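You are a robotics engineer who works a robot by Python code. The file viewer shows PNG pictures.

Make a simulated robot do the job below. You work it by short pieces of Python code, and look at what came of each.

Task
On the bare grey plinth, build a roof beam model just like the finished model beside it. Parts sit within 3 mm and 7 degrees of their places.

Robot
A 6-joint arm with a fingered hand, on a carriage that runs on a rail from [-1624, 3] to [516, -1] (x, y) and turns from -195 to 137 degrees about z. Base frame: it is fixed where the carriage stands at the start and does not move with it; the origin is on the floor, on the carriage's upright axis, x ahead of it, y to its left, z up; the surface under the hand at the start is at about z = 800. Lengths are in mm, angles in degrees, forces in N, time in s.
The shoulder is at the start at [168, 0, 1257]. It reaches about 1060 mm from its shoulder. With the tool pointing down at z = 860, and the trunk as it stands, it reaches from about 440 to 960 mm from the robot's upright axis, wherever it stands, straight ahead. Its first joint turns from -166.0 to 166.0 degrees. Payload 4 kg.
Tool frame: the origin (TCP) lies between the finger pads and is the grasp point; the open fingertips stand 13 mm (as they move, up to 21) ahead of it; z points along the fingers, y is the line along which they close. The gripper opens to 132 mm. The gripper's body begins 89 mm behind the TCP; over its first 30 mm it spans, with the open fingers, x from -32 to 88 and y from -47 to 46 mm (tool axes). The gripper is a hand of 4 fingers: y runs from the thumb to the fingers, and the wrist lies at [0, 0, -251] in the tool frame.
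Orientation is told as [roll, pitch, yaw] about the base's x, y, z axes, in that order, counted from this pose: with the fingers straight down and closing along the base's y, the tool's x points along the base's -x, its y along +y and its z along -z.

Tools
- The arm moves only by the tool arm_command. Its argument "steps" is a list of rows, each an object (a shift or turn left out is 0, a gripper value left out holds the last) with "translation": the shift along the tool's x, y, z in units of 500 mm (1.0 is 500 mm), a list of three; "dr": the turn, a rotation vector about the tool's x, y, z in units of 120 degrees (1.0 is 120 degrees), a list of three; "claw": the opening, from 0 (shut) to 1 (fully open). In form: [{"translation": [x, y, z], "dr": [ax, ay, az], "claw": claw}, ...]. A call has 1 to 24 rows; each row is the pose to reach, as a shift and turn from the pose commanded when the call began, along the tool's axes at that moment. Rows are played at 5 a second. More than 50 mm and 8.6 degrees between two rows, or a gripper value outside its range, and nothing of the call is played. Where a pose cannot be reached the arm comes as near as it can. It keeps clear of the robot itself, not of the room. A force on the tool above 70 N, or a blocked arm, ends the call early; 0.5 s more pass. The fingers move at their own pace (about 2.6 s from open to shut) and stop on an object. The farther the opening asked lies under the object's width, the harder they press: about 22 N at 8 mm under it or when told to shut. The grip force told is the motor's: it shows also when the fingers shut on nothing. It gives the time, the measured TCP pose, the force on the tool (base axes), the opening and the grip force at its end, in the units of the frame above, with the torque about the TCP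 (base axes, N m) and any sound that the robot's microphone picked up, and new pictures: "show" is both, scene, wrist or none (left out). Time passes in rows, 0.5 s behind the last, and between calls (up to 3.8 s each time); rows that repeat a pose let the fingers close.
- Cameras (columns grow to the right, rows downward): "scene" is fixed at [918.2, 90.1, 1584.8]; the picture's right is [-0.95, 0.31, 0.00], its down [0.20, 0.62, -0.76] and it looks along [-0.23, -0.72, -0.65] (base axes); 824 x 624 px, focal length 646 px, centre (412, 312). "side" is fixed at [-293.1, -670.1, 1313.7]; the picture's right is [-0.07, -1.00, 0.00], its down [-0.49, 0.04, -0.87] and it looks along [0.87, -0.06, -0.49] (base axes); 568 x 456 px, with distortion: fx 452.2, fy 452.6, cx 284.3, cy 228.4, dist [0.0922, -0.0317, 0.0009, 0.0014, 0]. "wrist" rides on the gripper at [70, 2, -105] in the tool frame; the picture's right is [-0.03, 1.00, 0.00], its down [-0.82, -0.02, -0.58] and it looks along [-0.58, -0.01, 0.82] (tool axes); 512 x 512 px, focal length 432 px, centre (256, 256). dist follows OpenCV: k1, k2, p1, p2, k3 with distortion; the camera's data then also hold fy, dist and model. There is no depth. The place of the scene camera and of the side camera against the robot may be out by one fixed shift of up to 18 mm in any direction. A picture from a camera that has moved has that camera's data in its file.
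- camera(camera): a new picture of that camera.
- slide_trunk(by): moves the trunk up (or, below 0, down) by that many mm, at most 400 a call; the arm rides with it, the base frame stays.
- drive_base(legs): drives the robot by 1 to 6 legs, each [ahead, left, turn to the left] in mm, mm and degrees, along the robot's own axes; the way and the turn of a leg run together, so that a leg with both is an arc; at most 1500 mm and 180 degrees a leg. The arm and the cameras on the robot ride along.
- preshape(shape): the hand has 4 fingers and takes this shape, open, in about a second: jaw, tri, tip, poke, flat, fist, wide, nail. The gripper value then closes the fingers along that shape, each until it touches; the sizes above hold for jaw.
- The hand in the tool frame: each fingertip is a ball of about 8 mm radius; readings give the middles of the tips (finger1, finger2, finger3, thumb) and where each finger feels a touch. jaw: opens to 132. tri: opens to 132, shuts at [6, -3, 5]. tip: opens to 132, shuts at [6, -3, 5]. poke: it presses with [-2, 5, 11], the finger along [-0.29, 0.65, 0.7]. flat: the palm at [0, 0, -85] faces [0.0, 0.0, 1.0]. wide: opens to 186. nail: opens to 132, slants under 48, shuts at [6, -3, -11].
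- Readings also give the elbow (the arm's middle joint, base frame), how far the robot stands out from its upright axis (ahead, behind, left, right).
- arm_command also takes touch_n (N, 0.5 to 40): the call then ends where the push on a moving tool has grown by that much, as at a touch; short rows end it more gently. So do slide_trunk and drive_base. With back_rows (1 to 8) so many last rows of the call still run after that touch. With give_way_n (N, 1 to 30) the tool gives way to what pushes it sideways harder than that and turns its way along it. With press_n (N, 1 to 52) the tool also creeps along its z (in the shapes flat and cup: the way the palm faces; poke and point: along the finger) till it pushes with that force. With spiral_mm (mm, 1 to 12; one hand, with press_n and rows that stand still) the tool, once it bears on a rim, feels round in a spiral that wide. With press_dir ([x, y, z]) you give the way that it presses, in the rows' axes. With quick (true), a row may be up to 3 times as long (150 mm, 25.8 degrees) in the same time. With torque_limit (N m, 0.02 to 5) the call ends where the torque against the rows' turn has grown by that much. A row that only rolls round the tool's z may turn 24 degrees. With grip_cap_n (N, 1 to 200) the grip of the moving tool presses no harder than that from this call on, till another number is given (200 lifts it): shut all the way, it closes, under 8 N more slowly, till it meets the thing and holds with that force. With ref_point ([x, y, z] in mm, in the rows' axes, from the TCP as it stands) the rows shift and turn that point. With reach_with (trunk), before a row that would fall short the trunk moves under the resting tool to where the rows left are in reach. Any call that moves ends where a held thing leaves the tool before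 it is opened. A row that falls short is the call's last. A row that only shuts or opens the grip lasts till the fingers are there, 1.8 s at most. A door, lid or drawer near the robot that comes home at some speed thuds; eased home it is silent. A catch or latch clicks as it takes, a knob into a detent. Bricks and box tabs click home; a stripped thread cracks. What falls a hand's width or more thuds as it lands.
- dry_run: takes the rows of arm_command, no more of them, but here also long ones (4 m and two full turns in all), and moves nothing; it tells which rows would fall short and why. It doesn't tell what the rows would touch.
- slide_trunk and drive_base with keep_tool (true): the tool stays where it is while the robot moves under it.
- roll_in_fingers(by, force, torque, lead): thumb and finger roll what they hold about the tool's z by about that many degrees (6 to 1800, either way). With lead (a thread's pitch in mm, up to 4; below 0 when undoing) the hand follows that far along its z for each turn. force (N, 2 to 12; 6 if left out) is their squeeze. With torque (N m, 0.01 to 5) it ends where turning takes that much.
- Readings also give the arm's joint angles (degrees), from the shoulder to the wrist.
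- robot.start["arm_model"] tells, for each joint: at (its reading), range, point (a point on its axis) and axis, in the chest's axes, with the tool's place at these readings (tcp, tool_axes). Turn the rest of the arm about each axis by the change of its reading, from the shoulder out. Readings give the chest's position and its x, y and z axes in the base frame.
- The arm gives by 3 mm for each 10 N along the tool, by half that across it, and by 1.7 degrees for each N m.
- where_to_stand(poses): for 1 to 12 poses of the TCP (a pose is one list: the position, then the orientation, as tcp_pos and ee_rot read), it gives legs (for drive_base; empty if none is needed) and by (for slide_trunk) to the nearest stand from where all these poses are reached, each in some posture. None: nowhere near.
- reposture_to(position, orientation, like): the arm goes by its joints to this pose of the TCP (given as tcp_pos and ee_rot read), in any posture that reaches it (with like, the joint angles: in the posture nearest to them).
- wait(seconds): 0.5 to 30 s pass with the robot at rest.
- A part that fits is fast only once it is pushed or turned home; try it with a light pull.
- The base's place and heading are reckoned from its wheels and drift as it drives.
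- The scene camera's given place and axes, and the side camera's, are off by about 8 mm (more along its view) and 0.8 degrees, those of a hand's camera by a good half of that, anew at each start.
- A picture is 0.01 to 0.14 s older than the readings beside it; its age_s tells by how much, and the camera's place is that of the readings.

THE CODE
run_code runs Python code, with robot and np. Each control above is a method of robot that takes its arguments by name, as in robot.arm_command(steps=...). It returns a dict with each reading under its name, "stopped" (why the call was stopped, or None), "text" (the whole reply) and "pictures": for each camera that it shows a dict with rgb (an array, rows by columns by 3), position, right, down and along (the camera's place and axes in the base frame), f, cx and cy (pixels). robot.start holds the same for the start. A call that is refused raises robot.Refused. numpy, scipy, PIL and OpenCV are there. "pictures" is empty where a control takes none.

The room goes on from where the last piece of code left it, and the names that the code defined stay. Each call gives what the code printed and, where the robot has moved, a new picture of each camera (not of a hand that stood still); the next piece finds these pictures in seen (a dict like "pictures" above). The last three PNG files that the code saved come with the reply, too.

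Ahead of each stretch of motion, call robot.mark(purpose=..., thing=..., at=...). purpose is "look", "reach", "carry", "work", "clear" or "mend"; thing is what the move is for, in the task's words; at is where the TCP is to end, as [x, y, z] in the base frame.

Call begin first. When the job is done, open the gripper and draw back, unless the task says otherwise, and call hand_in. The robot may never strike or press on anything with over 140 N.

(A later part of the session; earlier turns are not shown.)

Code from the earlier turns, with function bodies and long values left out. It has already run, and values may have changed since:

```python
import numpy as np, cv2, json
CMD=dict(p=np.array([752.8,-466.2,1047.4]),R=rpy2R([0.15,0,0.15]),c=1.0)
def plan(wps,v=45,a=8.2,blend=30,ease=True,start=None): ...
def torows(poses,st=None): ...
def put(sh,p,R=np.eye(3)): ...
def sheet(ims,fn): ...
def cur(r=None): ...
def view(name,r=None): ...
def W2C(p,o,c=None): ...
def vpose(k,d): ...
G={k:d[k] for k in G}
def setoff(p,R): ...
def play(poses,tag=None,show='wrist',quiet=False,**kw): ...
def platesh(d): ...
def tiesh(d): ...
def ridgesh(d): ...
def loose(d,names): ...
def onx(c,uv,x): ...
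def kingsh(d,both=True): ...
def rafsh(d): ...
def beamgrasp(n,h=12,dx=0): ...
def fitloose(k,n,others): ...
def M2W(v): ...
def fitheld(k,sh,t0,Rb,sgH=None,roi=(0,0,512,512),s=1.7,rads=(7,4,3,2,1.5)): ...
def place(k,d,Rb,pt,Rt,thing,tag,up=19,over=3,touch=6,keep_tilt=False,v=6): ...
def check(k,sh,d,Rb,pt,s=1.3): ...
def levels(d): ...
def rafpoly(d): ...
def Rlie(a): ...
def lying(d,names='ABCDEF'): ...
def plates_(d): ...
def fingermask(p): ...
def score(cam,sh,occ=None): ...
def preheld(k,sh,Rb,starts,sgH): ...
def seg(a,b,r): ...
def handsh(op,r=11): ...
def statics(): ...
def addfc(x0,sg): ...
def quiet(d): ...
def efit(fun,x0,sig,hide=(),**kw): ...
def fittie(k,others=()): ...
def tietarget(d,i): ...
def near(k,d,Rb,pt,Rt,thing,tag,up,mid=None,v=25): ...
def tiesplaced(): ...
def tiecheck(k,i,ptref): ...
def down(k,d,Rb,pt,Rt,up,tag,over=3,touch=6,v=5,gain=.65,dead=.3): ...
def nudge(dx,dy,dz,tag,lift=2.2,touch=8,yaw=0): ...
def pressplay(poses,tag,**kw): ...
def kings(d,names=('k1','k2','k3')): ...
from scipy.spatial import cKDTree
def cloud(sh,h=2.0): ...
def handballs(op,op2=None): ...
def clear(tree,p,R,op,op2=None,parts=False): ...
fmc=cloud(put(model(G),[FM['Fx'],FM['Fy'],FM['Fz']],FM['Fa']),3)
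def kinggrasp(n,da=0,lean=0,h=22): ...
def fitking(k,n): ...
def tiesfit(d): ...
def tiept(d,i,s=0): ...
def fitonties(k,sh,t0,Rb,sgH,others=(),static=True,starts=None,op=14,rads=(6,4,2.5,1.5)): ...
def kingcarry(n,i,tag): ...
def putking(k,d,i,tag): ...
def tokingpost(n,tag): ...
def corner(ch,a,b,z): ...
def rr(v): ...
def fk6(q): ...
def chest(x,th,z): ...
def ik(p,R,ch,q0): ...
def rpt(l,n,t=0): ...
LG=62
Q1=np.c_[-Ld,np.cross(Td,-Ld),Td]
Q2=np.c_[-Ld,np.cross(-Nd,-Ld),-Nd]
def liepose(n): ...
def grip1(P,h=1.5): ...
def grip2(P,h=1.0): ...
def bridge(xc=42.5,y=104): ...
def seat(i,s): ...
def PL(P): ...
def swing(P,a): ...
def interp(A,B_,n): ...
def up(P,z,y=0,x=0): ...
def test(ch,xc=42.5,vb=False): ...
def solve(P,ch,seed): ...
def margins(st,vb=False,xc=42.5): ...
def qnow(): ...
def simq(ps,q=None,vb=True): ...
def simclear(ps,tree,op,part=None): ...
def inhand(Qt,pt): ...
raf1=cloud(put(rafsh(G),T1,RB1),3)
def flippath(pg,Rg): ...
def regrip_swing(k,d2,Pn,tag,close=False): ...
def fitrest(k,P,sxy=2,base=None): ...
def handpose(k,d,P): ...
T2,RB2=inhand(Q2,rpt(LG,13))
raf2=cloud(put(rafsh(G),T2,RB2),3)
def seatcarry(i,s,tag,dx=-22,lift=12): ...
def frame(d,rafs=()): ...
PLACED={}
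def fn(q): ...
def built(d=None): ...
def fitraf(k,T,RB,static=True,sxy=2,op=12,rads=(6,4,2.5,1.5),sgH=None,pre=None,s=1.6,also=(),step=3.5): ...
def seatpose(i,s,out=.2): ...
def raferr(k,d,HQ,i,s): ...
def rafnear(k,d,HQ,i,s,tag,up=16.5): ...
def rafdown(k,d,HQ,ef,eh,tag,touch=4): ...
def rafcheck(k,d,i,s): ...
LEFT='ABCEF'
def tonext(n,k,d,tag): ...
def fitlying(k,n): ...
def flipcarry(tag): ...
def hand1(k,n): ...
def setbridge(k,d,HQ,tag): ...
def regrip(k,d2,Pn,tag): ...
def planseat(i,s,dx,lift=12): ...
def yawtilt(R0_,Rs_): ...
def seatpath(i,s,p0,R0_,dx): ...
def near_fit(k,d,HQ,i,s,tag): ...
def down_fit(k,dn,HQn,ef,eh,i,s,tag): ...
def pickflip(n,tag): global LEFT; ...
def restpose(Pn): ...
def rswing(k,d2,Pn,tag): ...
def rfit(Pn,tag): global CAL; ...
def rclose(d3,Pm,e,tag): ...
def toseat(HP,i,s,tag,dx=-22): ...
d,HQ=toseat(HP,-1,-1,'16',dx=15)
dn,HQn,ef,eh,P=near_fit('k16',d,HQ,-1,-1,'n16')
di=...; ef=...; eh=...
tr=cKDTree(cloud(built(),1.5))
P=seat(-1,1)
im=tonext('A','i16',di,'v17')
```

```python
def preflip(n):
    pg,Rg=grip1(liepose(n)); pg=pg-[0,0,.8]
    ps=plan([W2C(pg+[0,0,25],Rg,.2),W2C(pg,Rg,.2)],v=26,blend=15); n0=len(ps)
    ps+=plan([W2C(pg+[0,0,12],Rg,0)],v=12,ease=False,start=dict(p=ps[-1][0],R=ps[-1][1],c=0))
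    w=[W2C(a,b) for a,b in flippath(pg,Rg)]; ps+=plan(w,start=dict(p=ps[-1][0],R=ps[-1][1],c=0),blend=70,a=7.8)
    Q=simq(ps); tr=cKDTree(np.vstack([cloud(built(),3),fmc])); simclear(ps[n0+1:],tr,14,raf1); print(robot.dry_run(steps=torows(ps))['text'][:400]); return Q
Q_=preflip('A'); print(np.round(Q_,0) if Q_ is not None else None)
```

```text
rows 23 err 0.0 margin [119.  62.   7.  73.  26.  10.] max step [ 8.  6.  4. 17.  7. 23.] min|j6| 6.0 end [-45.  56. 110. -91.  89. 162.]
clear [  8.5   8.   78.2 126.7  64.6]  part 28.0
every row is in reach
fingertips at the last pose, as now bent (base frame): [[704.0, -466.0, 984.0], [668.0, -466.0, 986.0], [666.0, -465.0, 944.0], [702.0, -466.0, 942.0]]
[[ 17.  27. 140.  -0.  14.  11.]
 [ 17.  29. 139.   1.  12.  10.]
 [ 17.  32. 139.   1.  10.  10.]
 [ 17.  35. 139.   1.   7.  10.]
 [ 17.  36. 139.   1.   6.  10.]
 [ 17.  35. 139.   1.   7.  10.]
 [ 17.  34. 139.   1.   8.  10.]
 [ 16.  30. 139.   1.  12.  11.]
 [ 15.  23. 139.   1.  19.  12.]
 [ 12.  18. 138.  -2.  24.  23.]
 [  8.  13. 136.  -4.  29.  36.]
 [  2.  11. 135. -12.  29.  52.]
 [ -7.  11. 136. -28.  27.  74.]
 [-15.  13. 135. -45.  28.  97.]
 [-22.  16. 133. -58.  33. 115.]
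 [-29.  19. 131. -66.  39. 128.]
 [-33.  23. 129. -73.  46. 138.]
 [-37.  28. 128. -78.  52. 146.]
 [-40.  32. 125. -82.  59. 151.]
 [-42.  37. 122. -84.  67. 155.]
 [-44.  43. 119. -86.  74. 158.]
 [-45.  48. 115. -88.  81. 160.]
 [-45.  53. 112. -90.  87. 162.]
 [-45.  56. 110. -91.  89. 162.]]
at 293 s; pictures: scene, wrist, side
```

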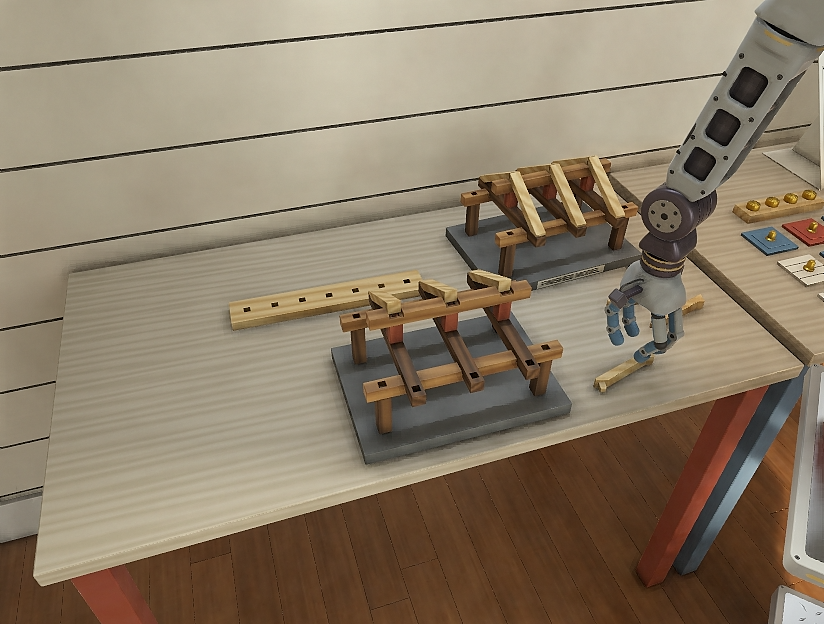

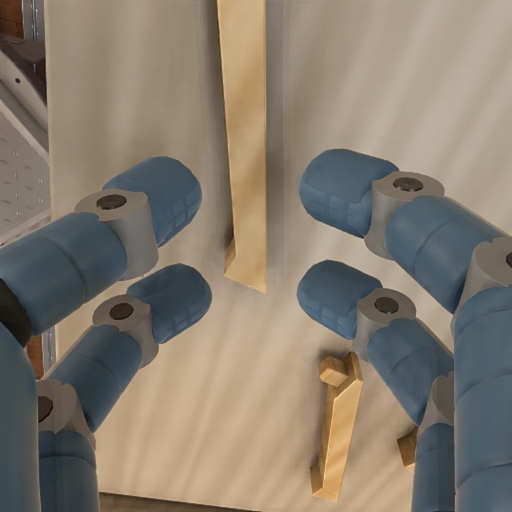

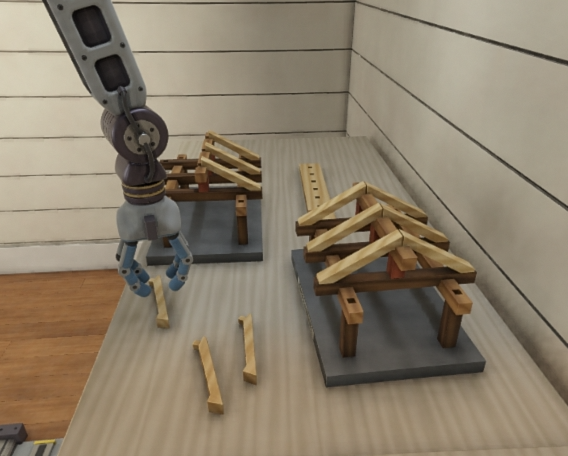

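```python
d,HQ,im=pickflip('A','17'); sheet(im,'/tmp/o.png')
```

```text
t 295.6 at [ 339.8 -510.7  816.2] [   0.    -0.1 -164.8] off [0.4 1.3 1.1] F [-0.2, 0.3, 0.4] T [0.0, -0.03, -0.01] open 11.3 grip 21.8 q [16.4, 34.9, 0.0, 140.0, -1.0, 5.1, 12.5]
    {'touch': [[18.4, 7.0, 4.0], [-17.9, 7.3, 4.9], [-18.4, -6.7, 5.3], [18.4, -6.3, 4.4]]}
[0.83 0.55 0.18] [[18.4, 7.0, 4.0], [-17.9, 7.3, 4.9], [-18.4, -6.7, 5.3], [18.4, -6.3, 4.4]]
rows 18 err 0.0 margin [119.  62.   7.  73.  25.   9.] max step [ 9.  7.  4. 17.  7. 23.] min|j6| 5.0 end [-45.  56. 110. -91.  90. 163.]
clear [  9.6   9.1  78.3 135.3  74.4]  part 29.9
t 299.7 at [ 683.2 -461.8  967.1] [ 90.   -2.9 179.2] off [-0.5  2.6  1.9] F [0.7, 0.2, 0.2] T [0.01, -0.08, -0.01] open 11.3 grip 22.0 q [-45.5, 55.5, 0.0, 110.2, -90.5, 89.9, 162.8]
    {'touch': [[18.4, 7.8, 3.7], [-18.1, 6.2, 3.3], [-19.2, -7.0, 3.9], [18.3, -6.3, 4.8]]}
Ha=-0.06(0.87) Hb=-0.34(0.29) Hc=1.17(0.12) Hx=-1.92(0.26) Hy=-0.30(0.14) Hz=6.06(0.26) 
  n,med: [(534, 0.27), (601, 0.16), (417, 0.19)]
  view corr [-0.04  2.04 -0.11] [-0.03, -0.06, 0.13]
at 300 s; pictures: scene, wrist, side, o.png
```

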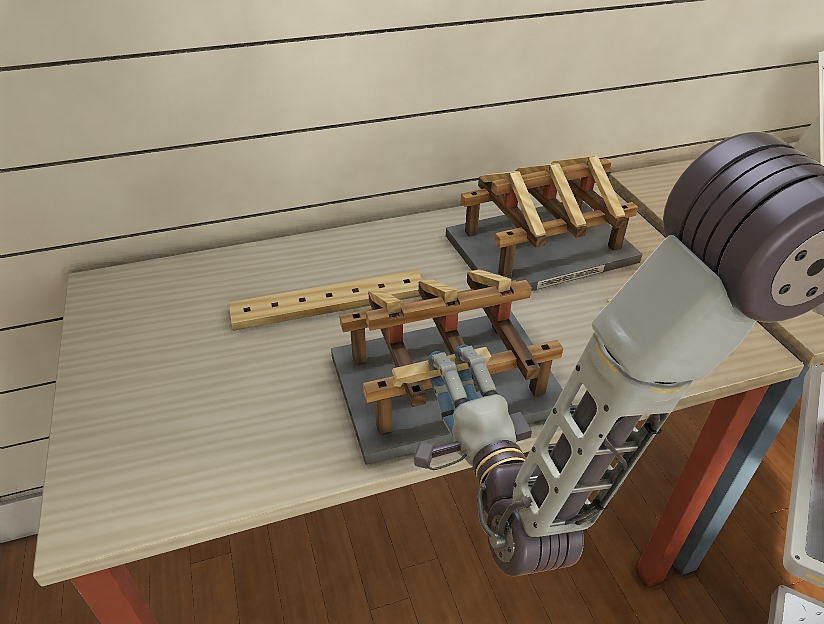

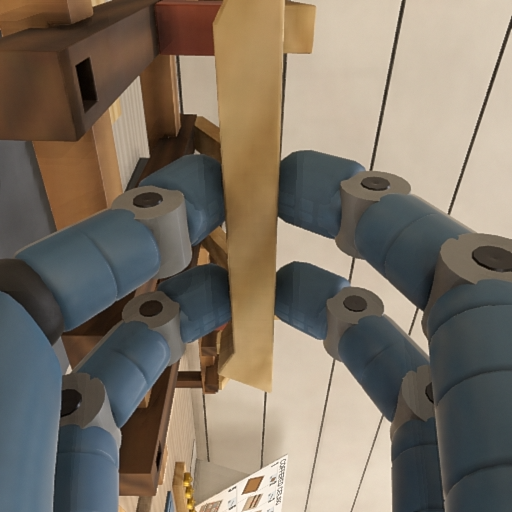

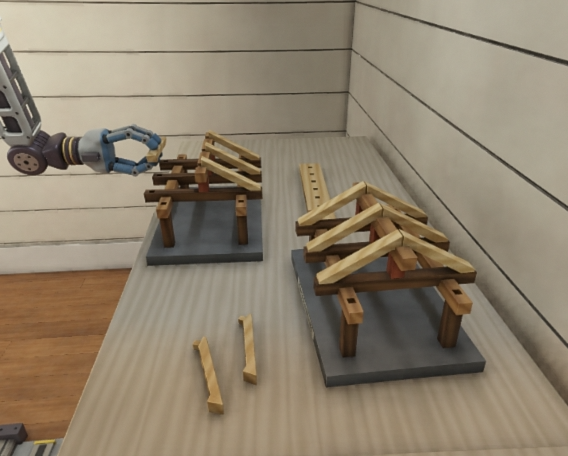

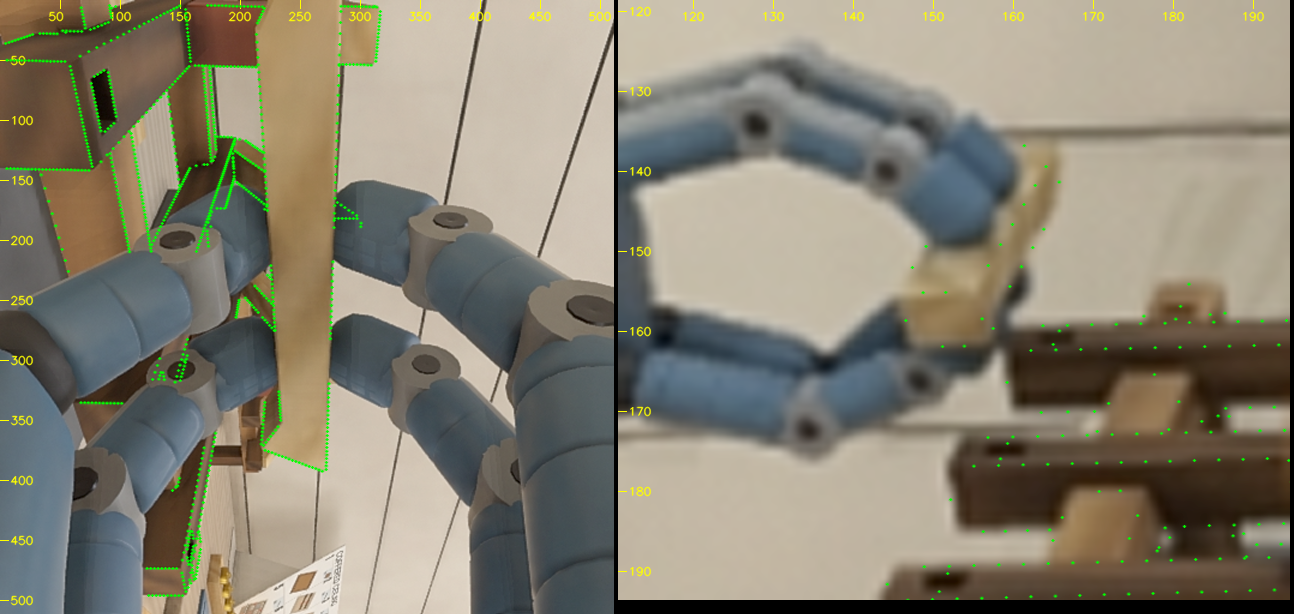

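```python
d2,Pn,e,im=setbridge('h17',d,HQ,'b17'); sheet(im,'/tmp/o.png')
```

```text
target [ 684.   -467.53  934.93] [0.1  1.4  0.21] [3.3, 3.0, 74.7, 127.7, 79.2]
rows 8 err 0.0 margin [118.  58.  37.  72.  25.   8.] max step [0. 1. 0. 0. 0. 0.] min|j6| 89.0 end [-44.  60. 108. -92.  89. 164.]
STOPPED: touch in row 8 of 8
t 302.1 at [ 684.5 -468.6  934.8] [ 89.9  -4.  179.7] off [0.  3.6 1.8] F [-0.3, -0.2, 0.4] T [0.0, 0.0, -0.02] open 11.3 grip 21.9 q [-44.7, 59.5, 0.0, 108.4, -91.8, 89.6, 163.8]
    {'touch': [[17.7, 8.2, 4.1], [-17.5, 6.9, 4.1], [-19.1, -7.2, 4.3], [17.2, -7.4, 3.3]], 'stopped in row 8': "the force on the tool changed by as much as was asked; the commanded pose now lies on the row's line, as far along as the tool got"}
Ha=0.19(0.83) Hb=-0.41(0.28) Hc=0.82(0.11) Hx=-2.11(0.24) Hy=-0.13(0.13) Hz=6.00(0.25) 
  n,med: [(641, 0.36), (616, 0.15), (408, 0.2)]
  view corr [-0.43  1.7  -0.12] [-0.1, 0.04, 0.14]
rafter vs bridge [-1.96  0.66 -0.07] [0.13 0.19 0.17]
at 302 s; pictures: scene, wrist, side, o.png
```

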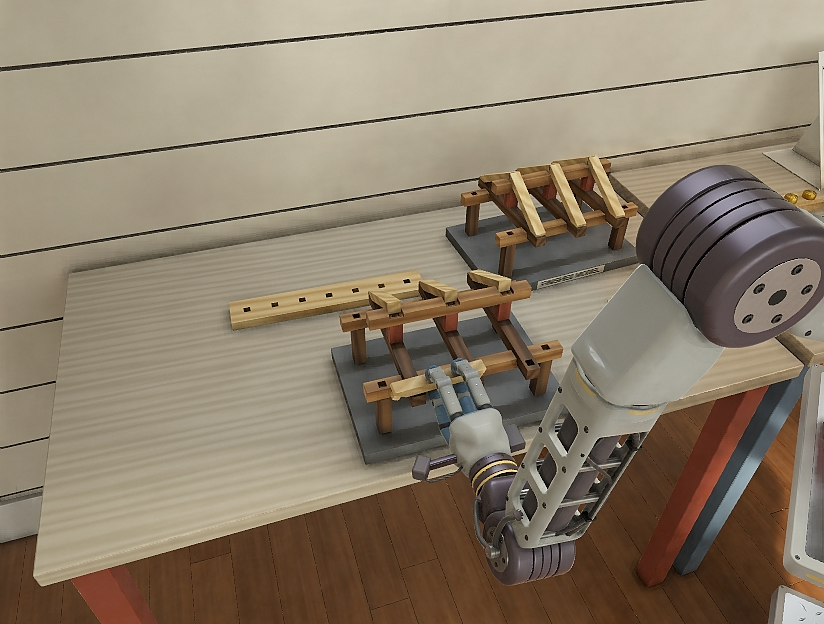

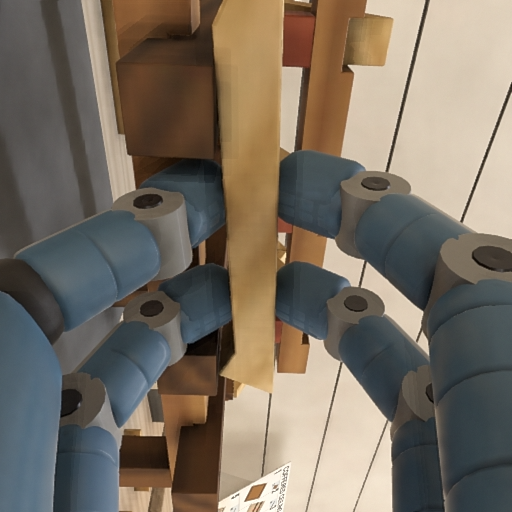

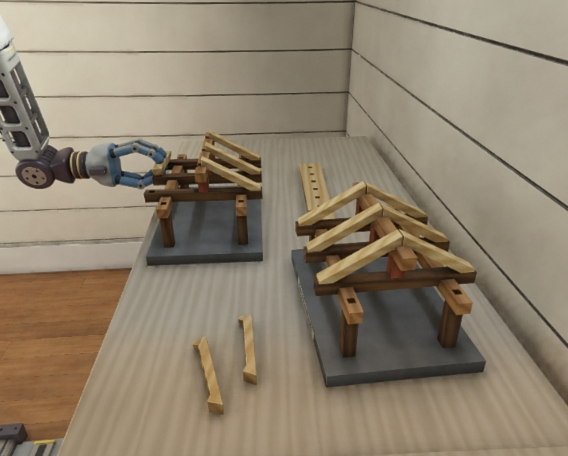

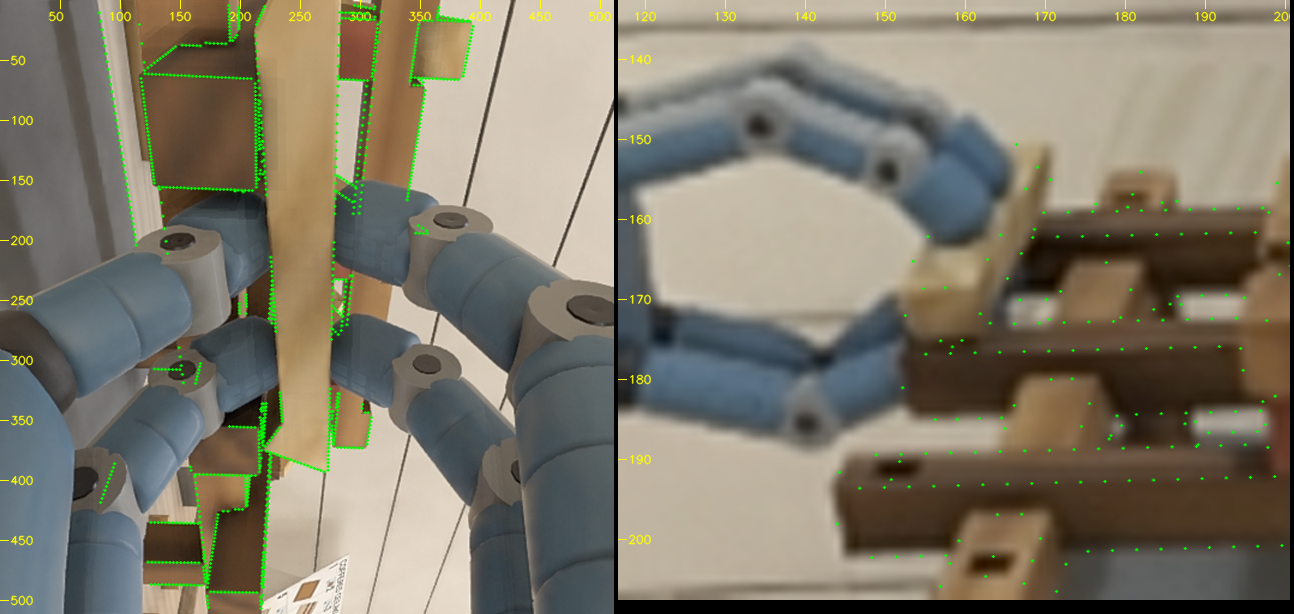

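```python
def rclose(d3,Pm,e,tag):
    assert np.abs(e).max()<3.5,e
    HS=handpose('s'+tag,d3,Pm); setoff(*vpose('s'+tag,d3)); cor=np.array([0,-e[1]*.7 if abs(e[1])>1.2 else 0,-e[2] if abs(e[2])>1 else 0])
    pc=CMD['p']+cor; r=play(([(pc,CMD['R'],.24)] if np.abs(cor).max()>0 else [])+[(pc,CMD['R'],.03)],'c'+tag); view('c'+tag)
    HS['Hz']+=cor[2]-.4; HS['Hb']-=.3
    HP=preheld('c'+tag,put(rafsh(G),-rpt(LG,7)),RB2,[(HS['Hx'],y,HS['Hz'],0,HS['Hb'],c_) for y in(-1,.5,2) for c_ in(-1.2,.5)],dict(Hx=.05,Hy=1.5,Hz=.05,Ha=.5,Hb=.05,Hc=1.5))
    print('before',{a:round(float(v),2) for a,v in HS.items()},'\nheld',{a:round(float(v),2) for a,v in HP.items()})
    d,HQ,im=fitraf('c'+tag,T2,RB2,pre=HP,op=19,sgH=dict(Hx=.6,Hz=.8,Hb=1.2,Ha=1),rads=(3,2,1.5),s=1.2); sheet(im,'/tmp/o.png')
    return {a:v for a,v in d.items() if a[0]=='H'}
Pn2=rswing('b17',d2,Pn,'17'); d3,Pm,e,im=rfit(Pn2,'17'); sheet([im],'/tmp/o.png')
HP=rclose(d3,Pm,e,'17')
```

```text
rows 15 err 0.0 margin [119.  58.  36.  72.  25.   8.] max step [ 3.  4.  3. 13.  7. 13.] min|j6| 41.0 end [-18.  37.  97.  -2.  48.  63.]
clear 4.0
t 306.6 at [ 682.4 -474.4  940.3] [  0.1  -3.4 179.1] off [-0.3  3.8  1.2] F [-0.9, -0.3, 0.4] T [0.01, 0.03, 0.0] open 40.5 grip 0.1 q [-18.7, 37.2, 0.0, 97.5, -2.2, 48.3, 64.2]
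Ax=0.00(0.05) Ay=-0.66(0.15) Az=0.05(0.25) Aa=0.17(0.96) Ab=-0.07(0.34) Ac=0.52(0.17)
  n,med: [(609, 0.27)]
  view corr [-0.49  0.8   0.07]
Ax=0.01(0.67) Ay=0.40(0.17) Az=0.01(0.28) Aa=0.10(0.97) Ab=0.00(0.44) Ac=0.01(0.20)
  n,med: [(518, 0.27)]
  view corr [-0.48  0.79  0.11]
tool - grip2 [-0.38 -1.07 -0.34]  view corr (wide) [-0.49  0.8   0.07]
t 308.1 at [ 682.2 -474.5  940.4] [  0.1  -3.5 179. ] off [-0.5  3.7  1.3] F [0.6, -0.3, 0.0] T [-0.01, 0.0, 0.0] open 17.7 grip 22.2 q [-18.7, 37.2, 0.0, 97.5, -2.3, 48.3, 64.3]
    {'mean force': [-0.31, 0.19, 0.14], 'touch': [[19.4, 10.0, 4.5], [-18.2, 9.7, 5.3], [-19.2, -11.4, 4.9], [17.4, -10.4, 5.0]]}
before {'Hx': 0.38, 'Hy': -1.09, 'Hz': 5.24, 'Ha': 0.12, 'Hb': 0.05, 'Hc': -0.29} 
held {'Hx': 0.39, 'Hy': -0.96, 'Hz': 5.24, 'Ha': -0.02, 'Hb': 0.06, 'Hc': 1.4}
Ha=0.04(0.88) Hb=0.28(0.32) Hc=1.41(0.13) Hx=0.58(0.37) Hy=-0.97(0.13) Hz=5.25(0.28) 
  n,med: [(531, 0.22), (628, 0.15), (573, 0.2)]
  view corr [-0.56  0.86  0.01] [-0.01, 0.06, 0.08]
at 308 s; pictures: scene, wrist, side, o.png
```

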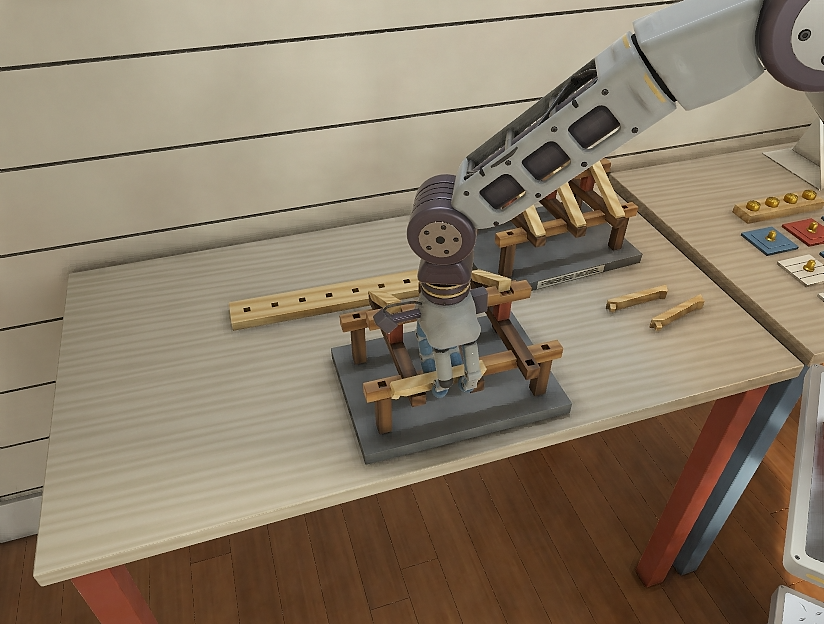

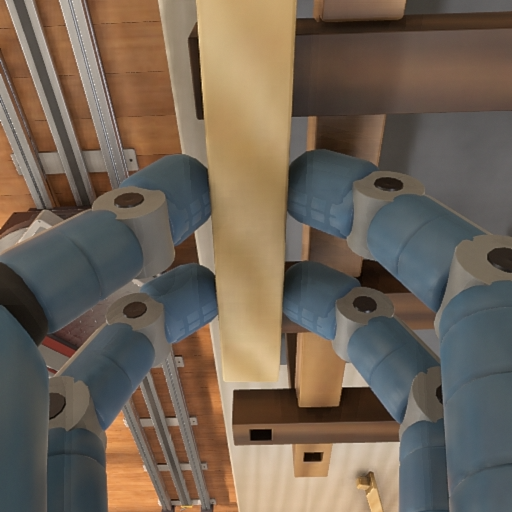

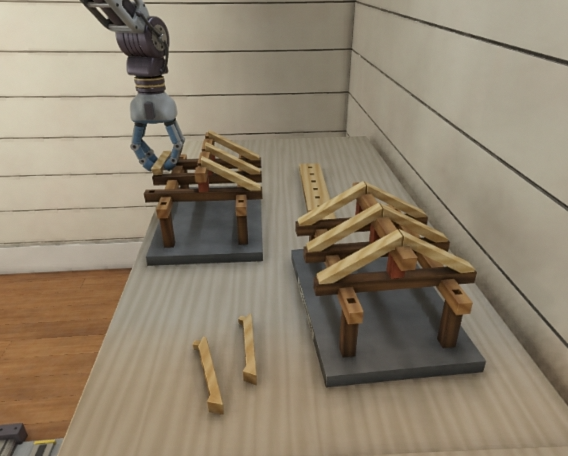

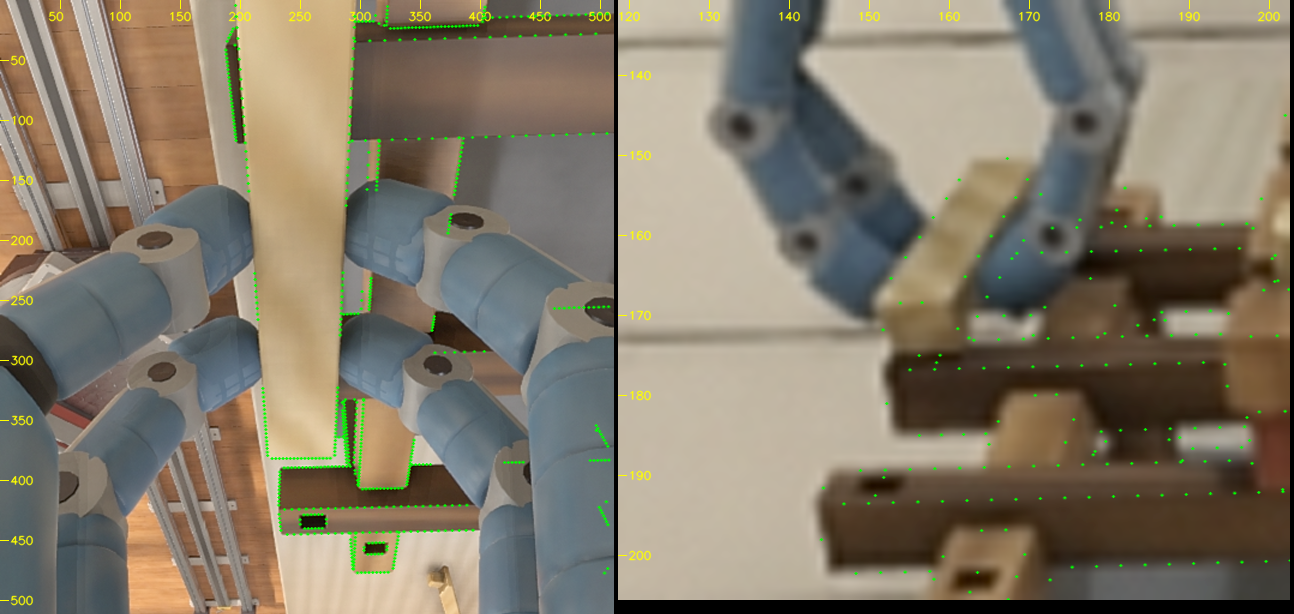

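```python
def seatpath(i,s,p0,R0_,dx):
    ps_,Rs_=grip2(seat(i,s)); mid=yawtilt(R0_,Rs_)
    hv=ps_+[dx,3,29]
    return [(p0+[0,2,48],mid(.1,.08)),((p0+2*hv)/3+[0,14,36],mid(.66,.66)),(hv+[0,3,12],mid(.96,.96)),(hv,Rs_)],hv
ps,hv=planseat(-1,1,15); cl=cloud(built(),2); tr=cKDTree(cl)
print([float(round(tr.query(raf2@R_.T+p_)[0].min(),1)) for p_,R_,c_ in ps]); Q_=simq(ps); print(Q_.round(0)); simclear(ps,tr,19)
print(robot.dry_run(steps=torows(ps))['text'][:300])
pS,RS=grip2(seat(-1,1)); print(pS,clear(tr,pS,RS,19),clear(tr,pS,RS,32))
```

```text
[10.7, 24.1, 36.6, 36.2, 37.2, 39.3, 44.7, 41.2, 39.7, 38.5, 34.6, 25.8, 19.6, 13.4, 6.1]
rows 15 err 0.0 margin [143.  81.  23. 110.  59. 108.] max step [1. 2. 4. 6. 4. 6.] min|j6| 33.0 end [-19.  21. 124. -54.  33.  19.]
[[-19.  37.  98.  -2.  48.  64.]
 [-18.  36.  97.  -2.  50.  63.]
 [-19.  35.  96.  -2.  52.  60.]
 [-19.  34.  95.  -4.  56.  55.]
 [-20.  33.  96.  -7.  56.  50.]
 [-20.  32.  97. -11.  56.  45.]
 [-20.  31.  99. -14.  56.  41.]
 [-21.  30. 101. -17.  55.  36.]
 [-21.  29. 103. -20.  54.  31.]
 [-21.  27. 105. -24.  53.  27.]
 [-21.  26. 108. -27.  51.  23.]
 [-21.  24. 112. -32.  47.  20.]
 [-21.  23. 116. -38.  43.  18.]
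 [-20.  21. 119. -44.  39.  17.]
 [-19.  20. 122. -50.  35.  17.]
 [-19.  21. 124. -54.  33.  19.]]
clear [ 18.   29.9  69.3 122.5  99.8] 
every row is in reach
fingertips at the last pose, as now bent (base frame): [[587.0, -513.0, 984.0], [585.0, -544.0, 1002.0], [554.0, -544.0, 1002.0], [555.0, -513.0, 984.0]]
[ 555.23 -528.59  967.39] [12.2, 19.4, 88.4, 141.3, 88.5] [12.2, 19.4, 88.4, 141.3, 88.5]
at 308 s; pictures: scene, wrist, side
```

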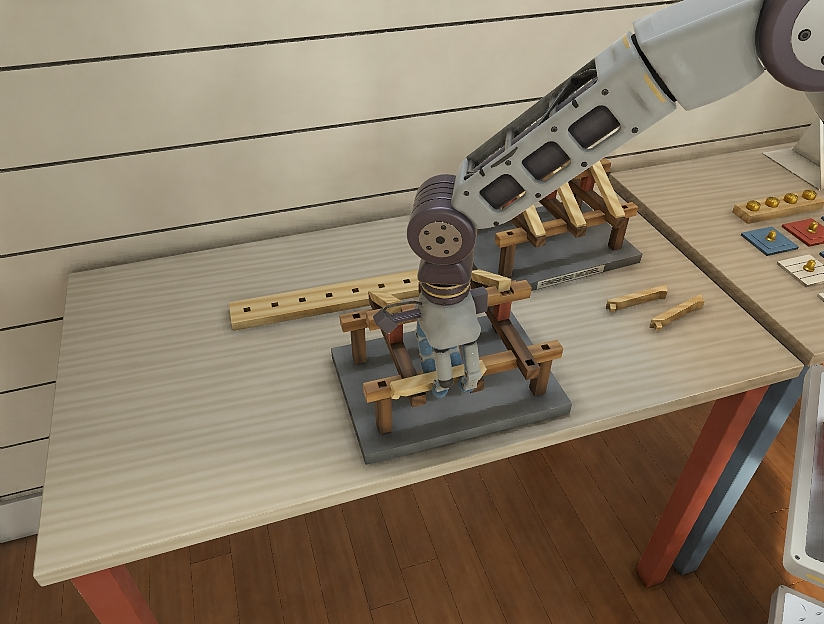

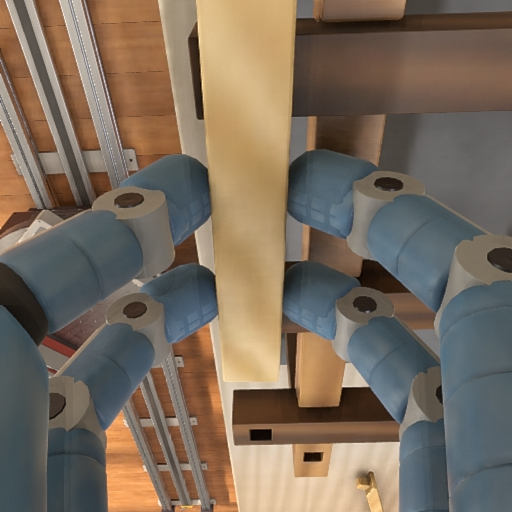

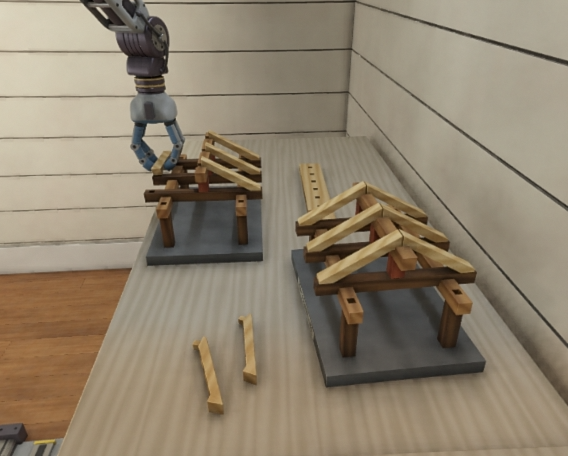

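```python
def seatpath(i,s,p0,R0_,dx):
    ps_,Rs_=grip2(seat(i,s)); mid=yawtilt(R0_,Rs_)
    hv=ps_+[dx,4,32]
    return [(p0+[0,2,46],mid(.1,.08)),((p0+2*hv)/3+[0,14,32],mid(.66,.66)),(hv+[0,3,10],mid(.96,.96)),(hv,Rs_)],hv
d,HQ=toseat(HP,-1,1,'17',dx=15)
```

```text
rows 15 err 0.0 margin [143.  81.  24. 110.  59. 108.] max step [1. 2. 4. 6. 4. 5.] min|j6| 33.0 end [-19.  21. 123. -54.  33.  18.]
clear [ 23.2  34.8  81.  135.3 109.8]  part 9.3
t 311.8 at [ 570.  -525.4  999.2] [  0.1 -30.2 -91. ] off [-1.   3.7  1.2] F [-0.2, -0.2, 0.1] T [-0.01, 0.03, -0.01] open 17.6 grip 21.8 q [-19.6, 20.3, 0.0, 123.8, -54.2, 33.8, 19.3]
    {'touch': [[18.6, 9.6, 4.2], [-17.9, 9.4, 5.6], [-19.2, -10.4, 4.2], [19.1, -10.4, 3.9]]}
off hover [-0.24 -0.83 -0.17]
Ha=-0.05(0.69) Hb=0.03(0.36) Hc=1.74(0.17) Hx=0.54(0.40) Hy=-0.37(0.14) Hz=5.05(0.32) 
  n,med: [(583, 0.27), (880, 0.16), (565, 0.2)]
  view corr [-0.05  1.26  0.34] [0.02, 0.0, 0.0]
at 312 s; pictures: scene, wrist, side, o.png
```

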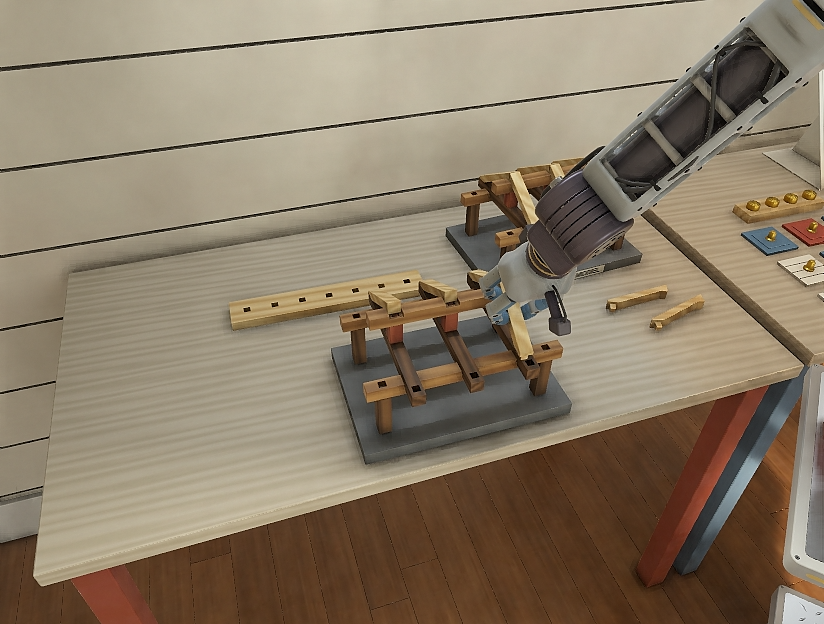

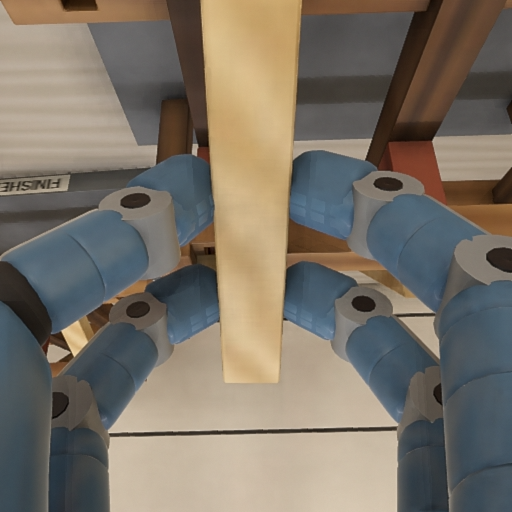

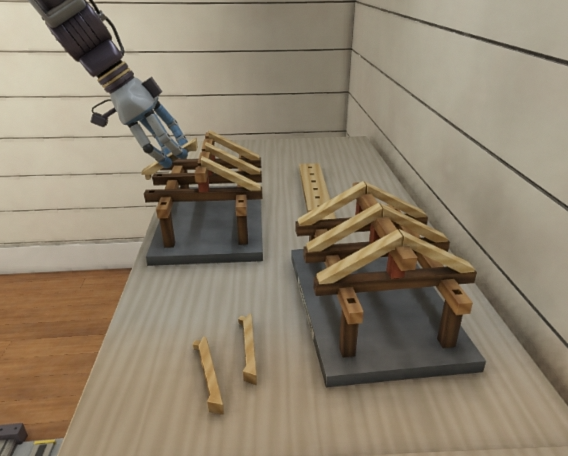

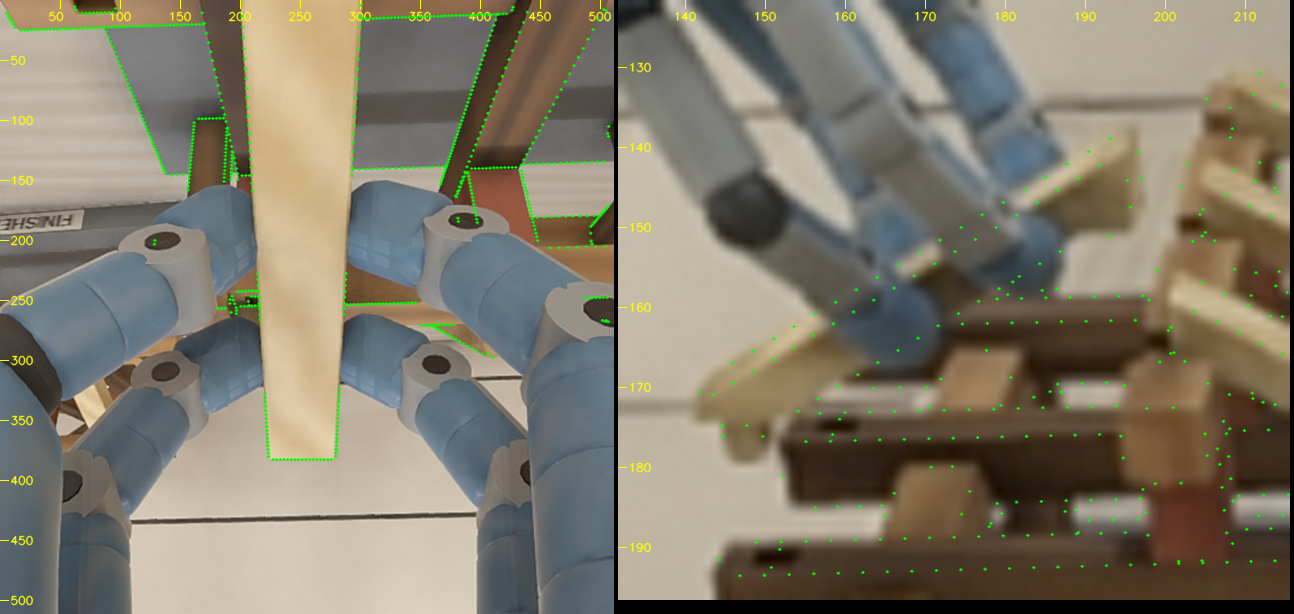

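```python
dn,HQn,ef,eh,P=near_fit('k17',d,HQ,-1,1,'n17')
```

```text
t 312.8 at [ 556.3 -531.6  983.4] [ -1.1 -29.9 -88.9] off [-0.3  2.8  1.6] F [0.0, 0.4, 0.5] T [0.0, -0.01, 0.0] open 17.6 grip 22.0 q [-18.0, 21.2, 0.0, 125.8, -58.0, 31.4, 20.6]
    {'touch': [[19.6, 11.0, 3.8], [-18.4, 8.9, 4.5], [-18.7, -11.0, 3.8], [18.5, -9.5, 4.1]]}
Ha=-0.10(0.46) Hb=-0.06(0.26) Hc=1.82(0.12) Hx=0.52(0.29) Hy=-0.33(0.11) Hz=5.12(0.21) 
  n,med: [(502, 0.33), (887, 0.16), (541, 0.2)]
  view corr [-0.73  2.23  0.55] [-0.03, -0.06, 0.18]
foot err [-0.11  0.15 17.26] head err [ 0.16 -0.   16.94] rot [ 0.19 -0.11  0.21]
at 313 s; pictures: scene, wrist, side, o.png
```

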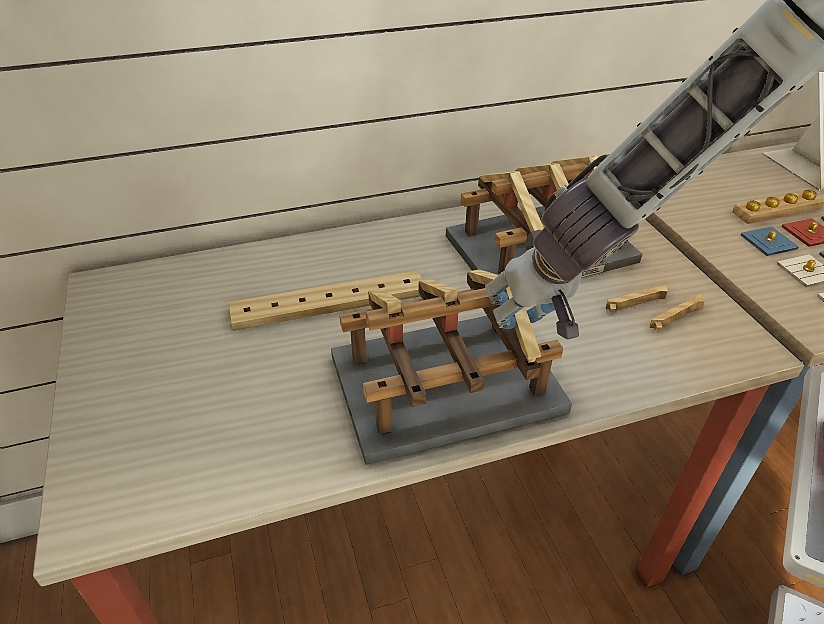

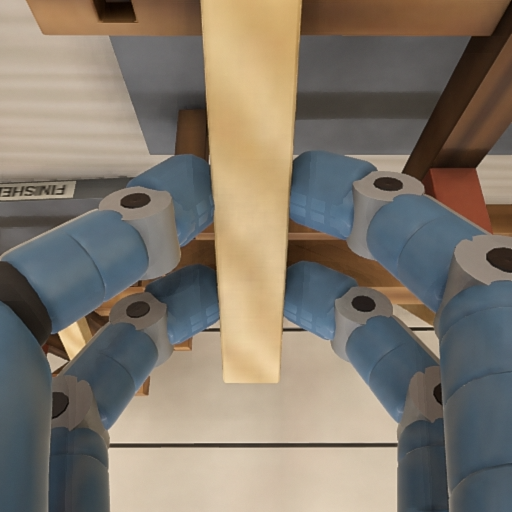

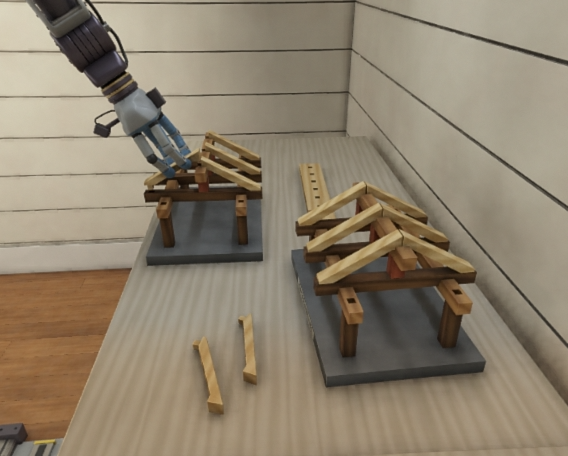

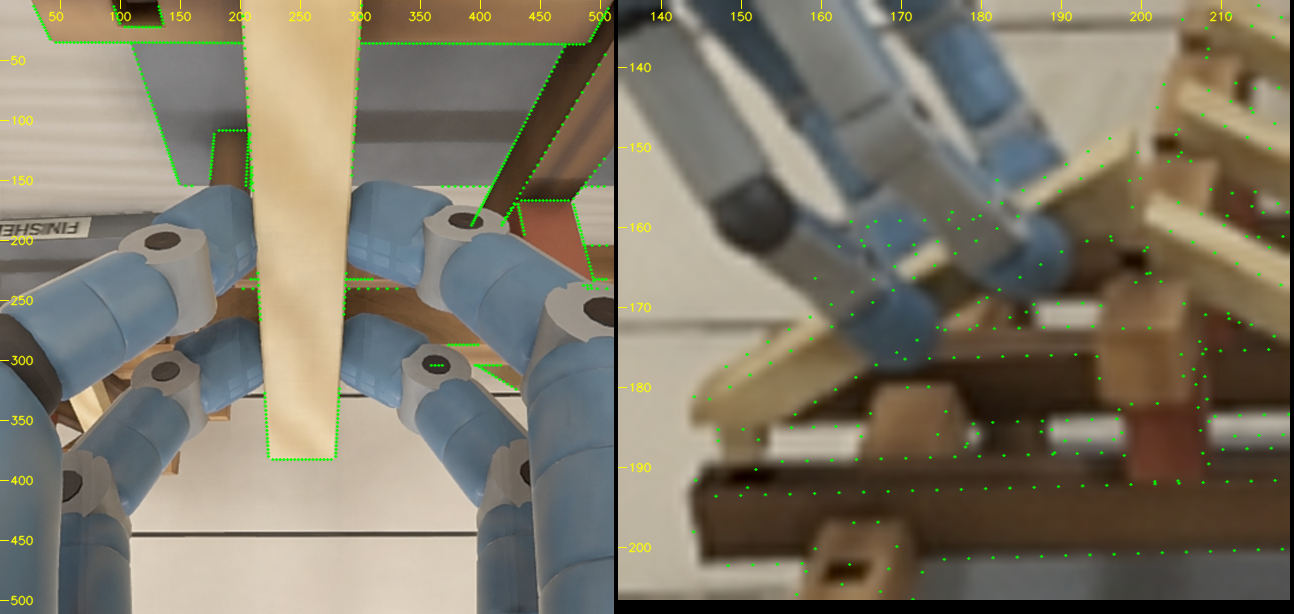

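```python
di,HQi,ef,eh,P=down_fit('n17',dn,HQn,ef,eh,-1,1,'i17')
```

```text
correct [0. 0.]
STOPPED: touch in row 6 of 6
t 314.7 at [ 556.7 -531.3  966. ] [ -1.1 -29.9 -88.9] off [0.1 3.1 2.1] F [-0.6, 0.5, 0.9] T [-0.02, 0.01, -0.02] open 17.6 grip 22.5 q [-18.0, 23.2, 0.0, 126.4, -61.9, 30.1, 25.1]
    {'touch': [[18.5, 9.8, 4.0], [-18.4, 9.2, 5.2], [-19.7, -11.5, 4.9], [18.8, -10.3, 4.0]], 'stopped in row 6': "the force on the tool changed by as much as was asked; the commanded pose now lies on the row's line, as far along as the tool got"}
Ha=-0.09(0.64) Hb=-0.42(0.32) Hc=1.87(0.15) Hx=0.48(0.38) Hy=-0.36(0.12) Hz=5.10(0.26) 
  n,med: [(610, 0.32), (861, 0.17), (525, 0.2)]
  view corr [-1.35  1.6   0.63] [0.1, -0.09, 0.06]
foot err [-0.13 -0.38 -0.35] head err [-0.19 -0.31 -0.21] rot [-0.08 -0.16  0.05]
at 315 s; pictures: scene, wrist, side, o.png
```

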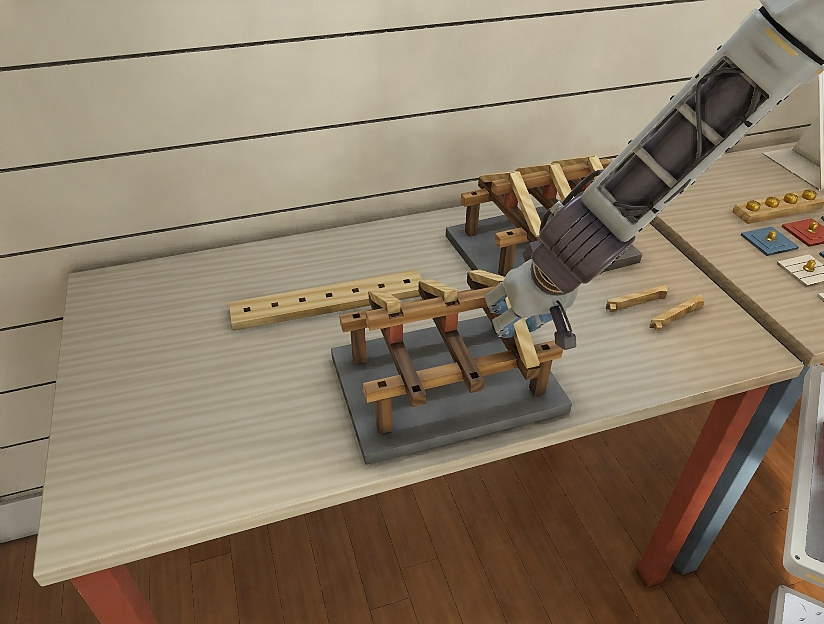

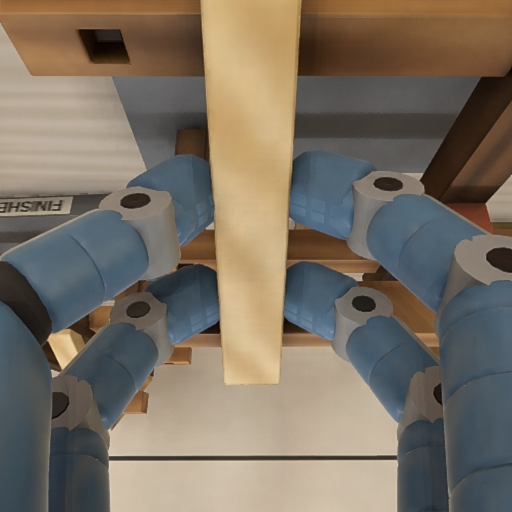

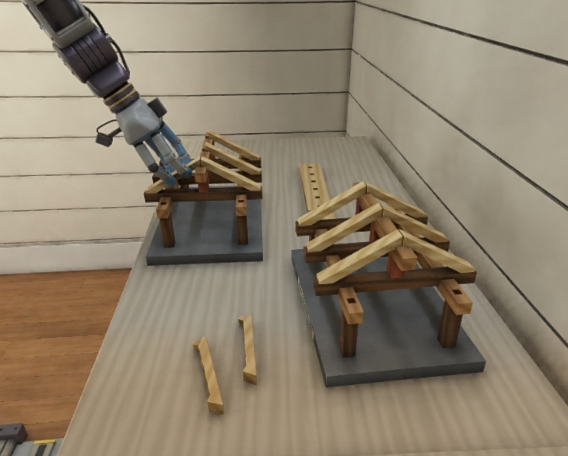

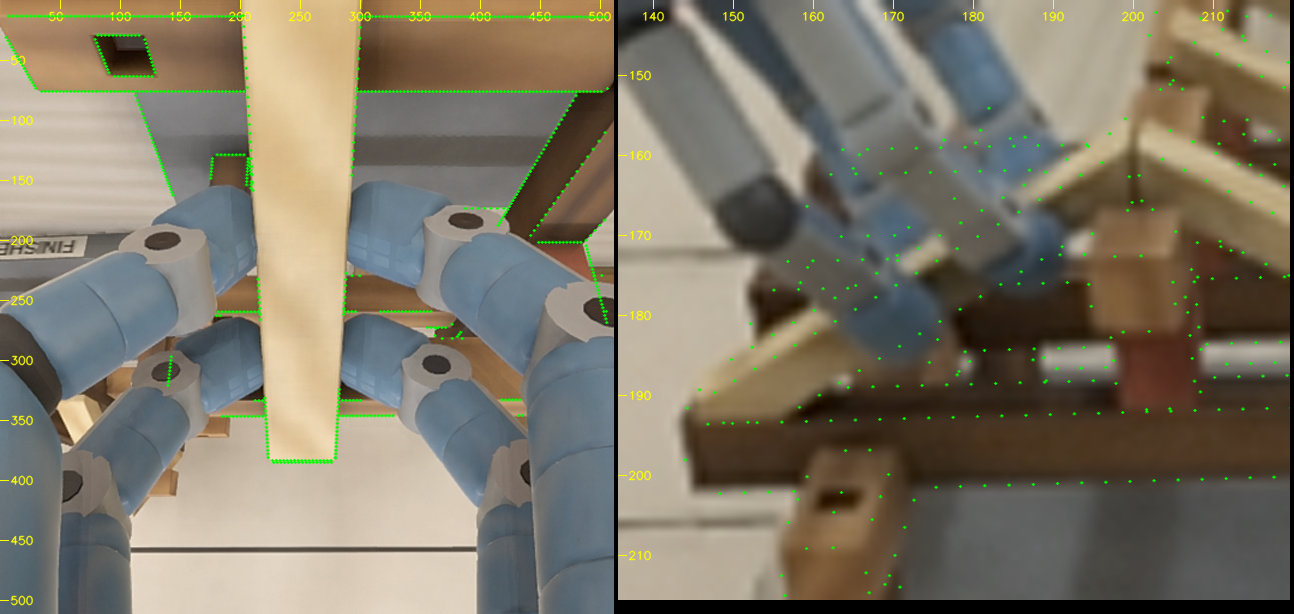

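```python
PLACED[(-1,1)]=seatpose(-1,1)
im=tonext('F','i17',di,'v18'); sheet([im],'/tmp/o.png'); print(LEFT,grip1(liepose('F'))[0],cur()[0]); Q_=preflip('F')
```

```text
rows 20 err 0.0 margin [125.  83.  21. 102.  73. 147.] max step [5. 4. 2. 8. 4. 5.] min|j6| 25.0 end [ 39.  35. 121.   0.  25.   1.]
clear [ 14.5  22.7  55.5 102.5  86.8] 
t 320.6 at [ 212.9 -665.1  867.9] [   0.3    0.1 -177.2] off [-0.8  1.   3.8] F [0.5, -0.8, 0.1] T [-0.02, 0.0, 0.04] open 27.0 grip 0.1 q [39.5, 34.0, 0.0, 120.9, 0.0, 24.7, 0.8]
TZ=800.47(0.39) F_x=283.79(0.35) F_y=-656.75(0.19) F_a=-207.61(0.14)
  n,med: [(155, 0.17)]
  was [np.float64(282.7), np.float64(-655.9), np.float64(-207.4)]
EF [ 213.57 -662.05  816.84] [ 212.93 -665.12  867.87]
rows 24 err 0.0 margin [119.  62.  13.  73.  25.   9.] max step [ 9.  6.  4. 20.  8. 27.] min|j6| 19.0 end [-45.  56. 110. -91.  90. 163.]
clear [ 7.5  7.  50.3 92.4 80.8]  part 5.3
every row is in reach
fingertips at the last pose, as now bent (base frame): [[704.0, -467.0, 984.0], [668.0, -466.0, 986.0], [666.0, -467.0, 943.0], [703.0, -467.0, 941.0]]
at 321 s; pictures: scene, wrist, side, o.png
```

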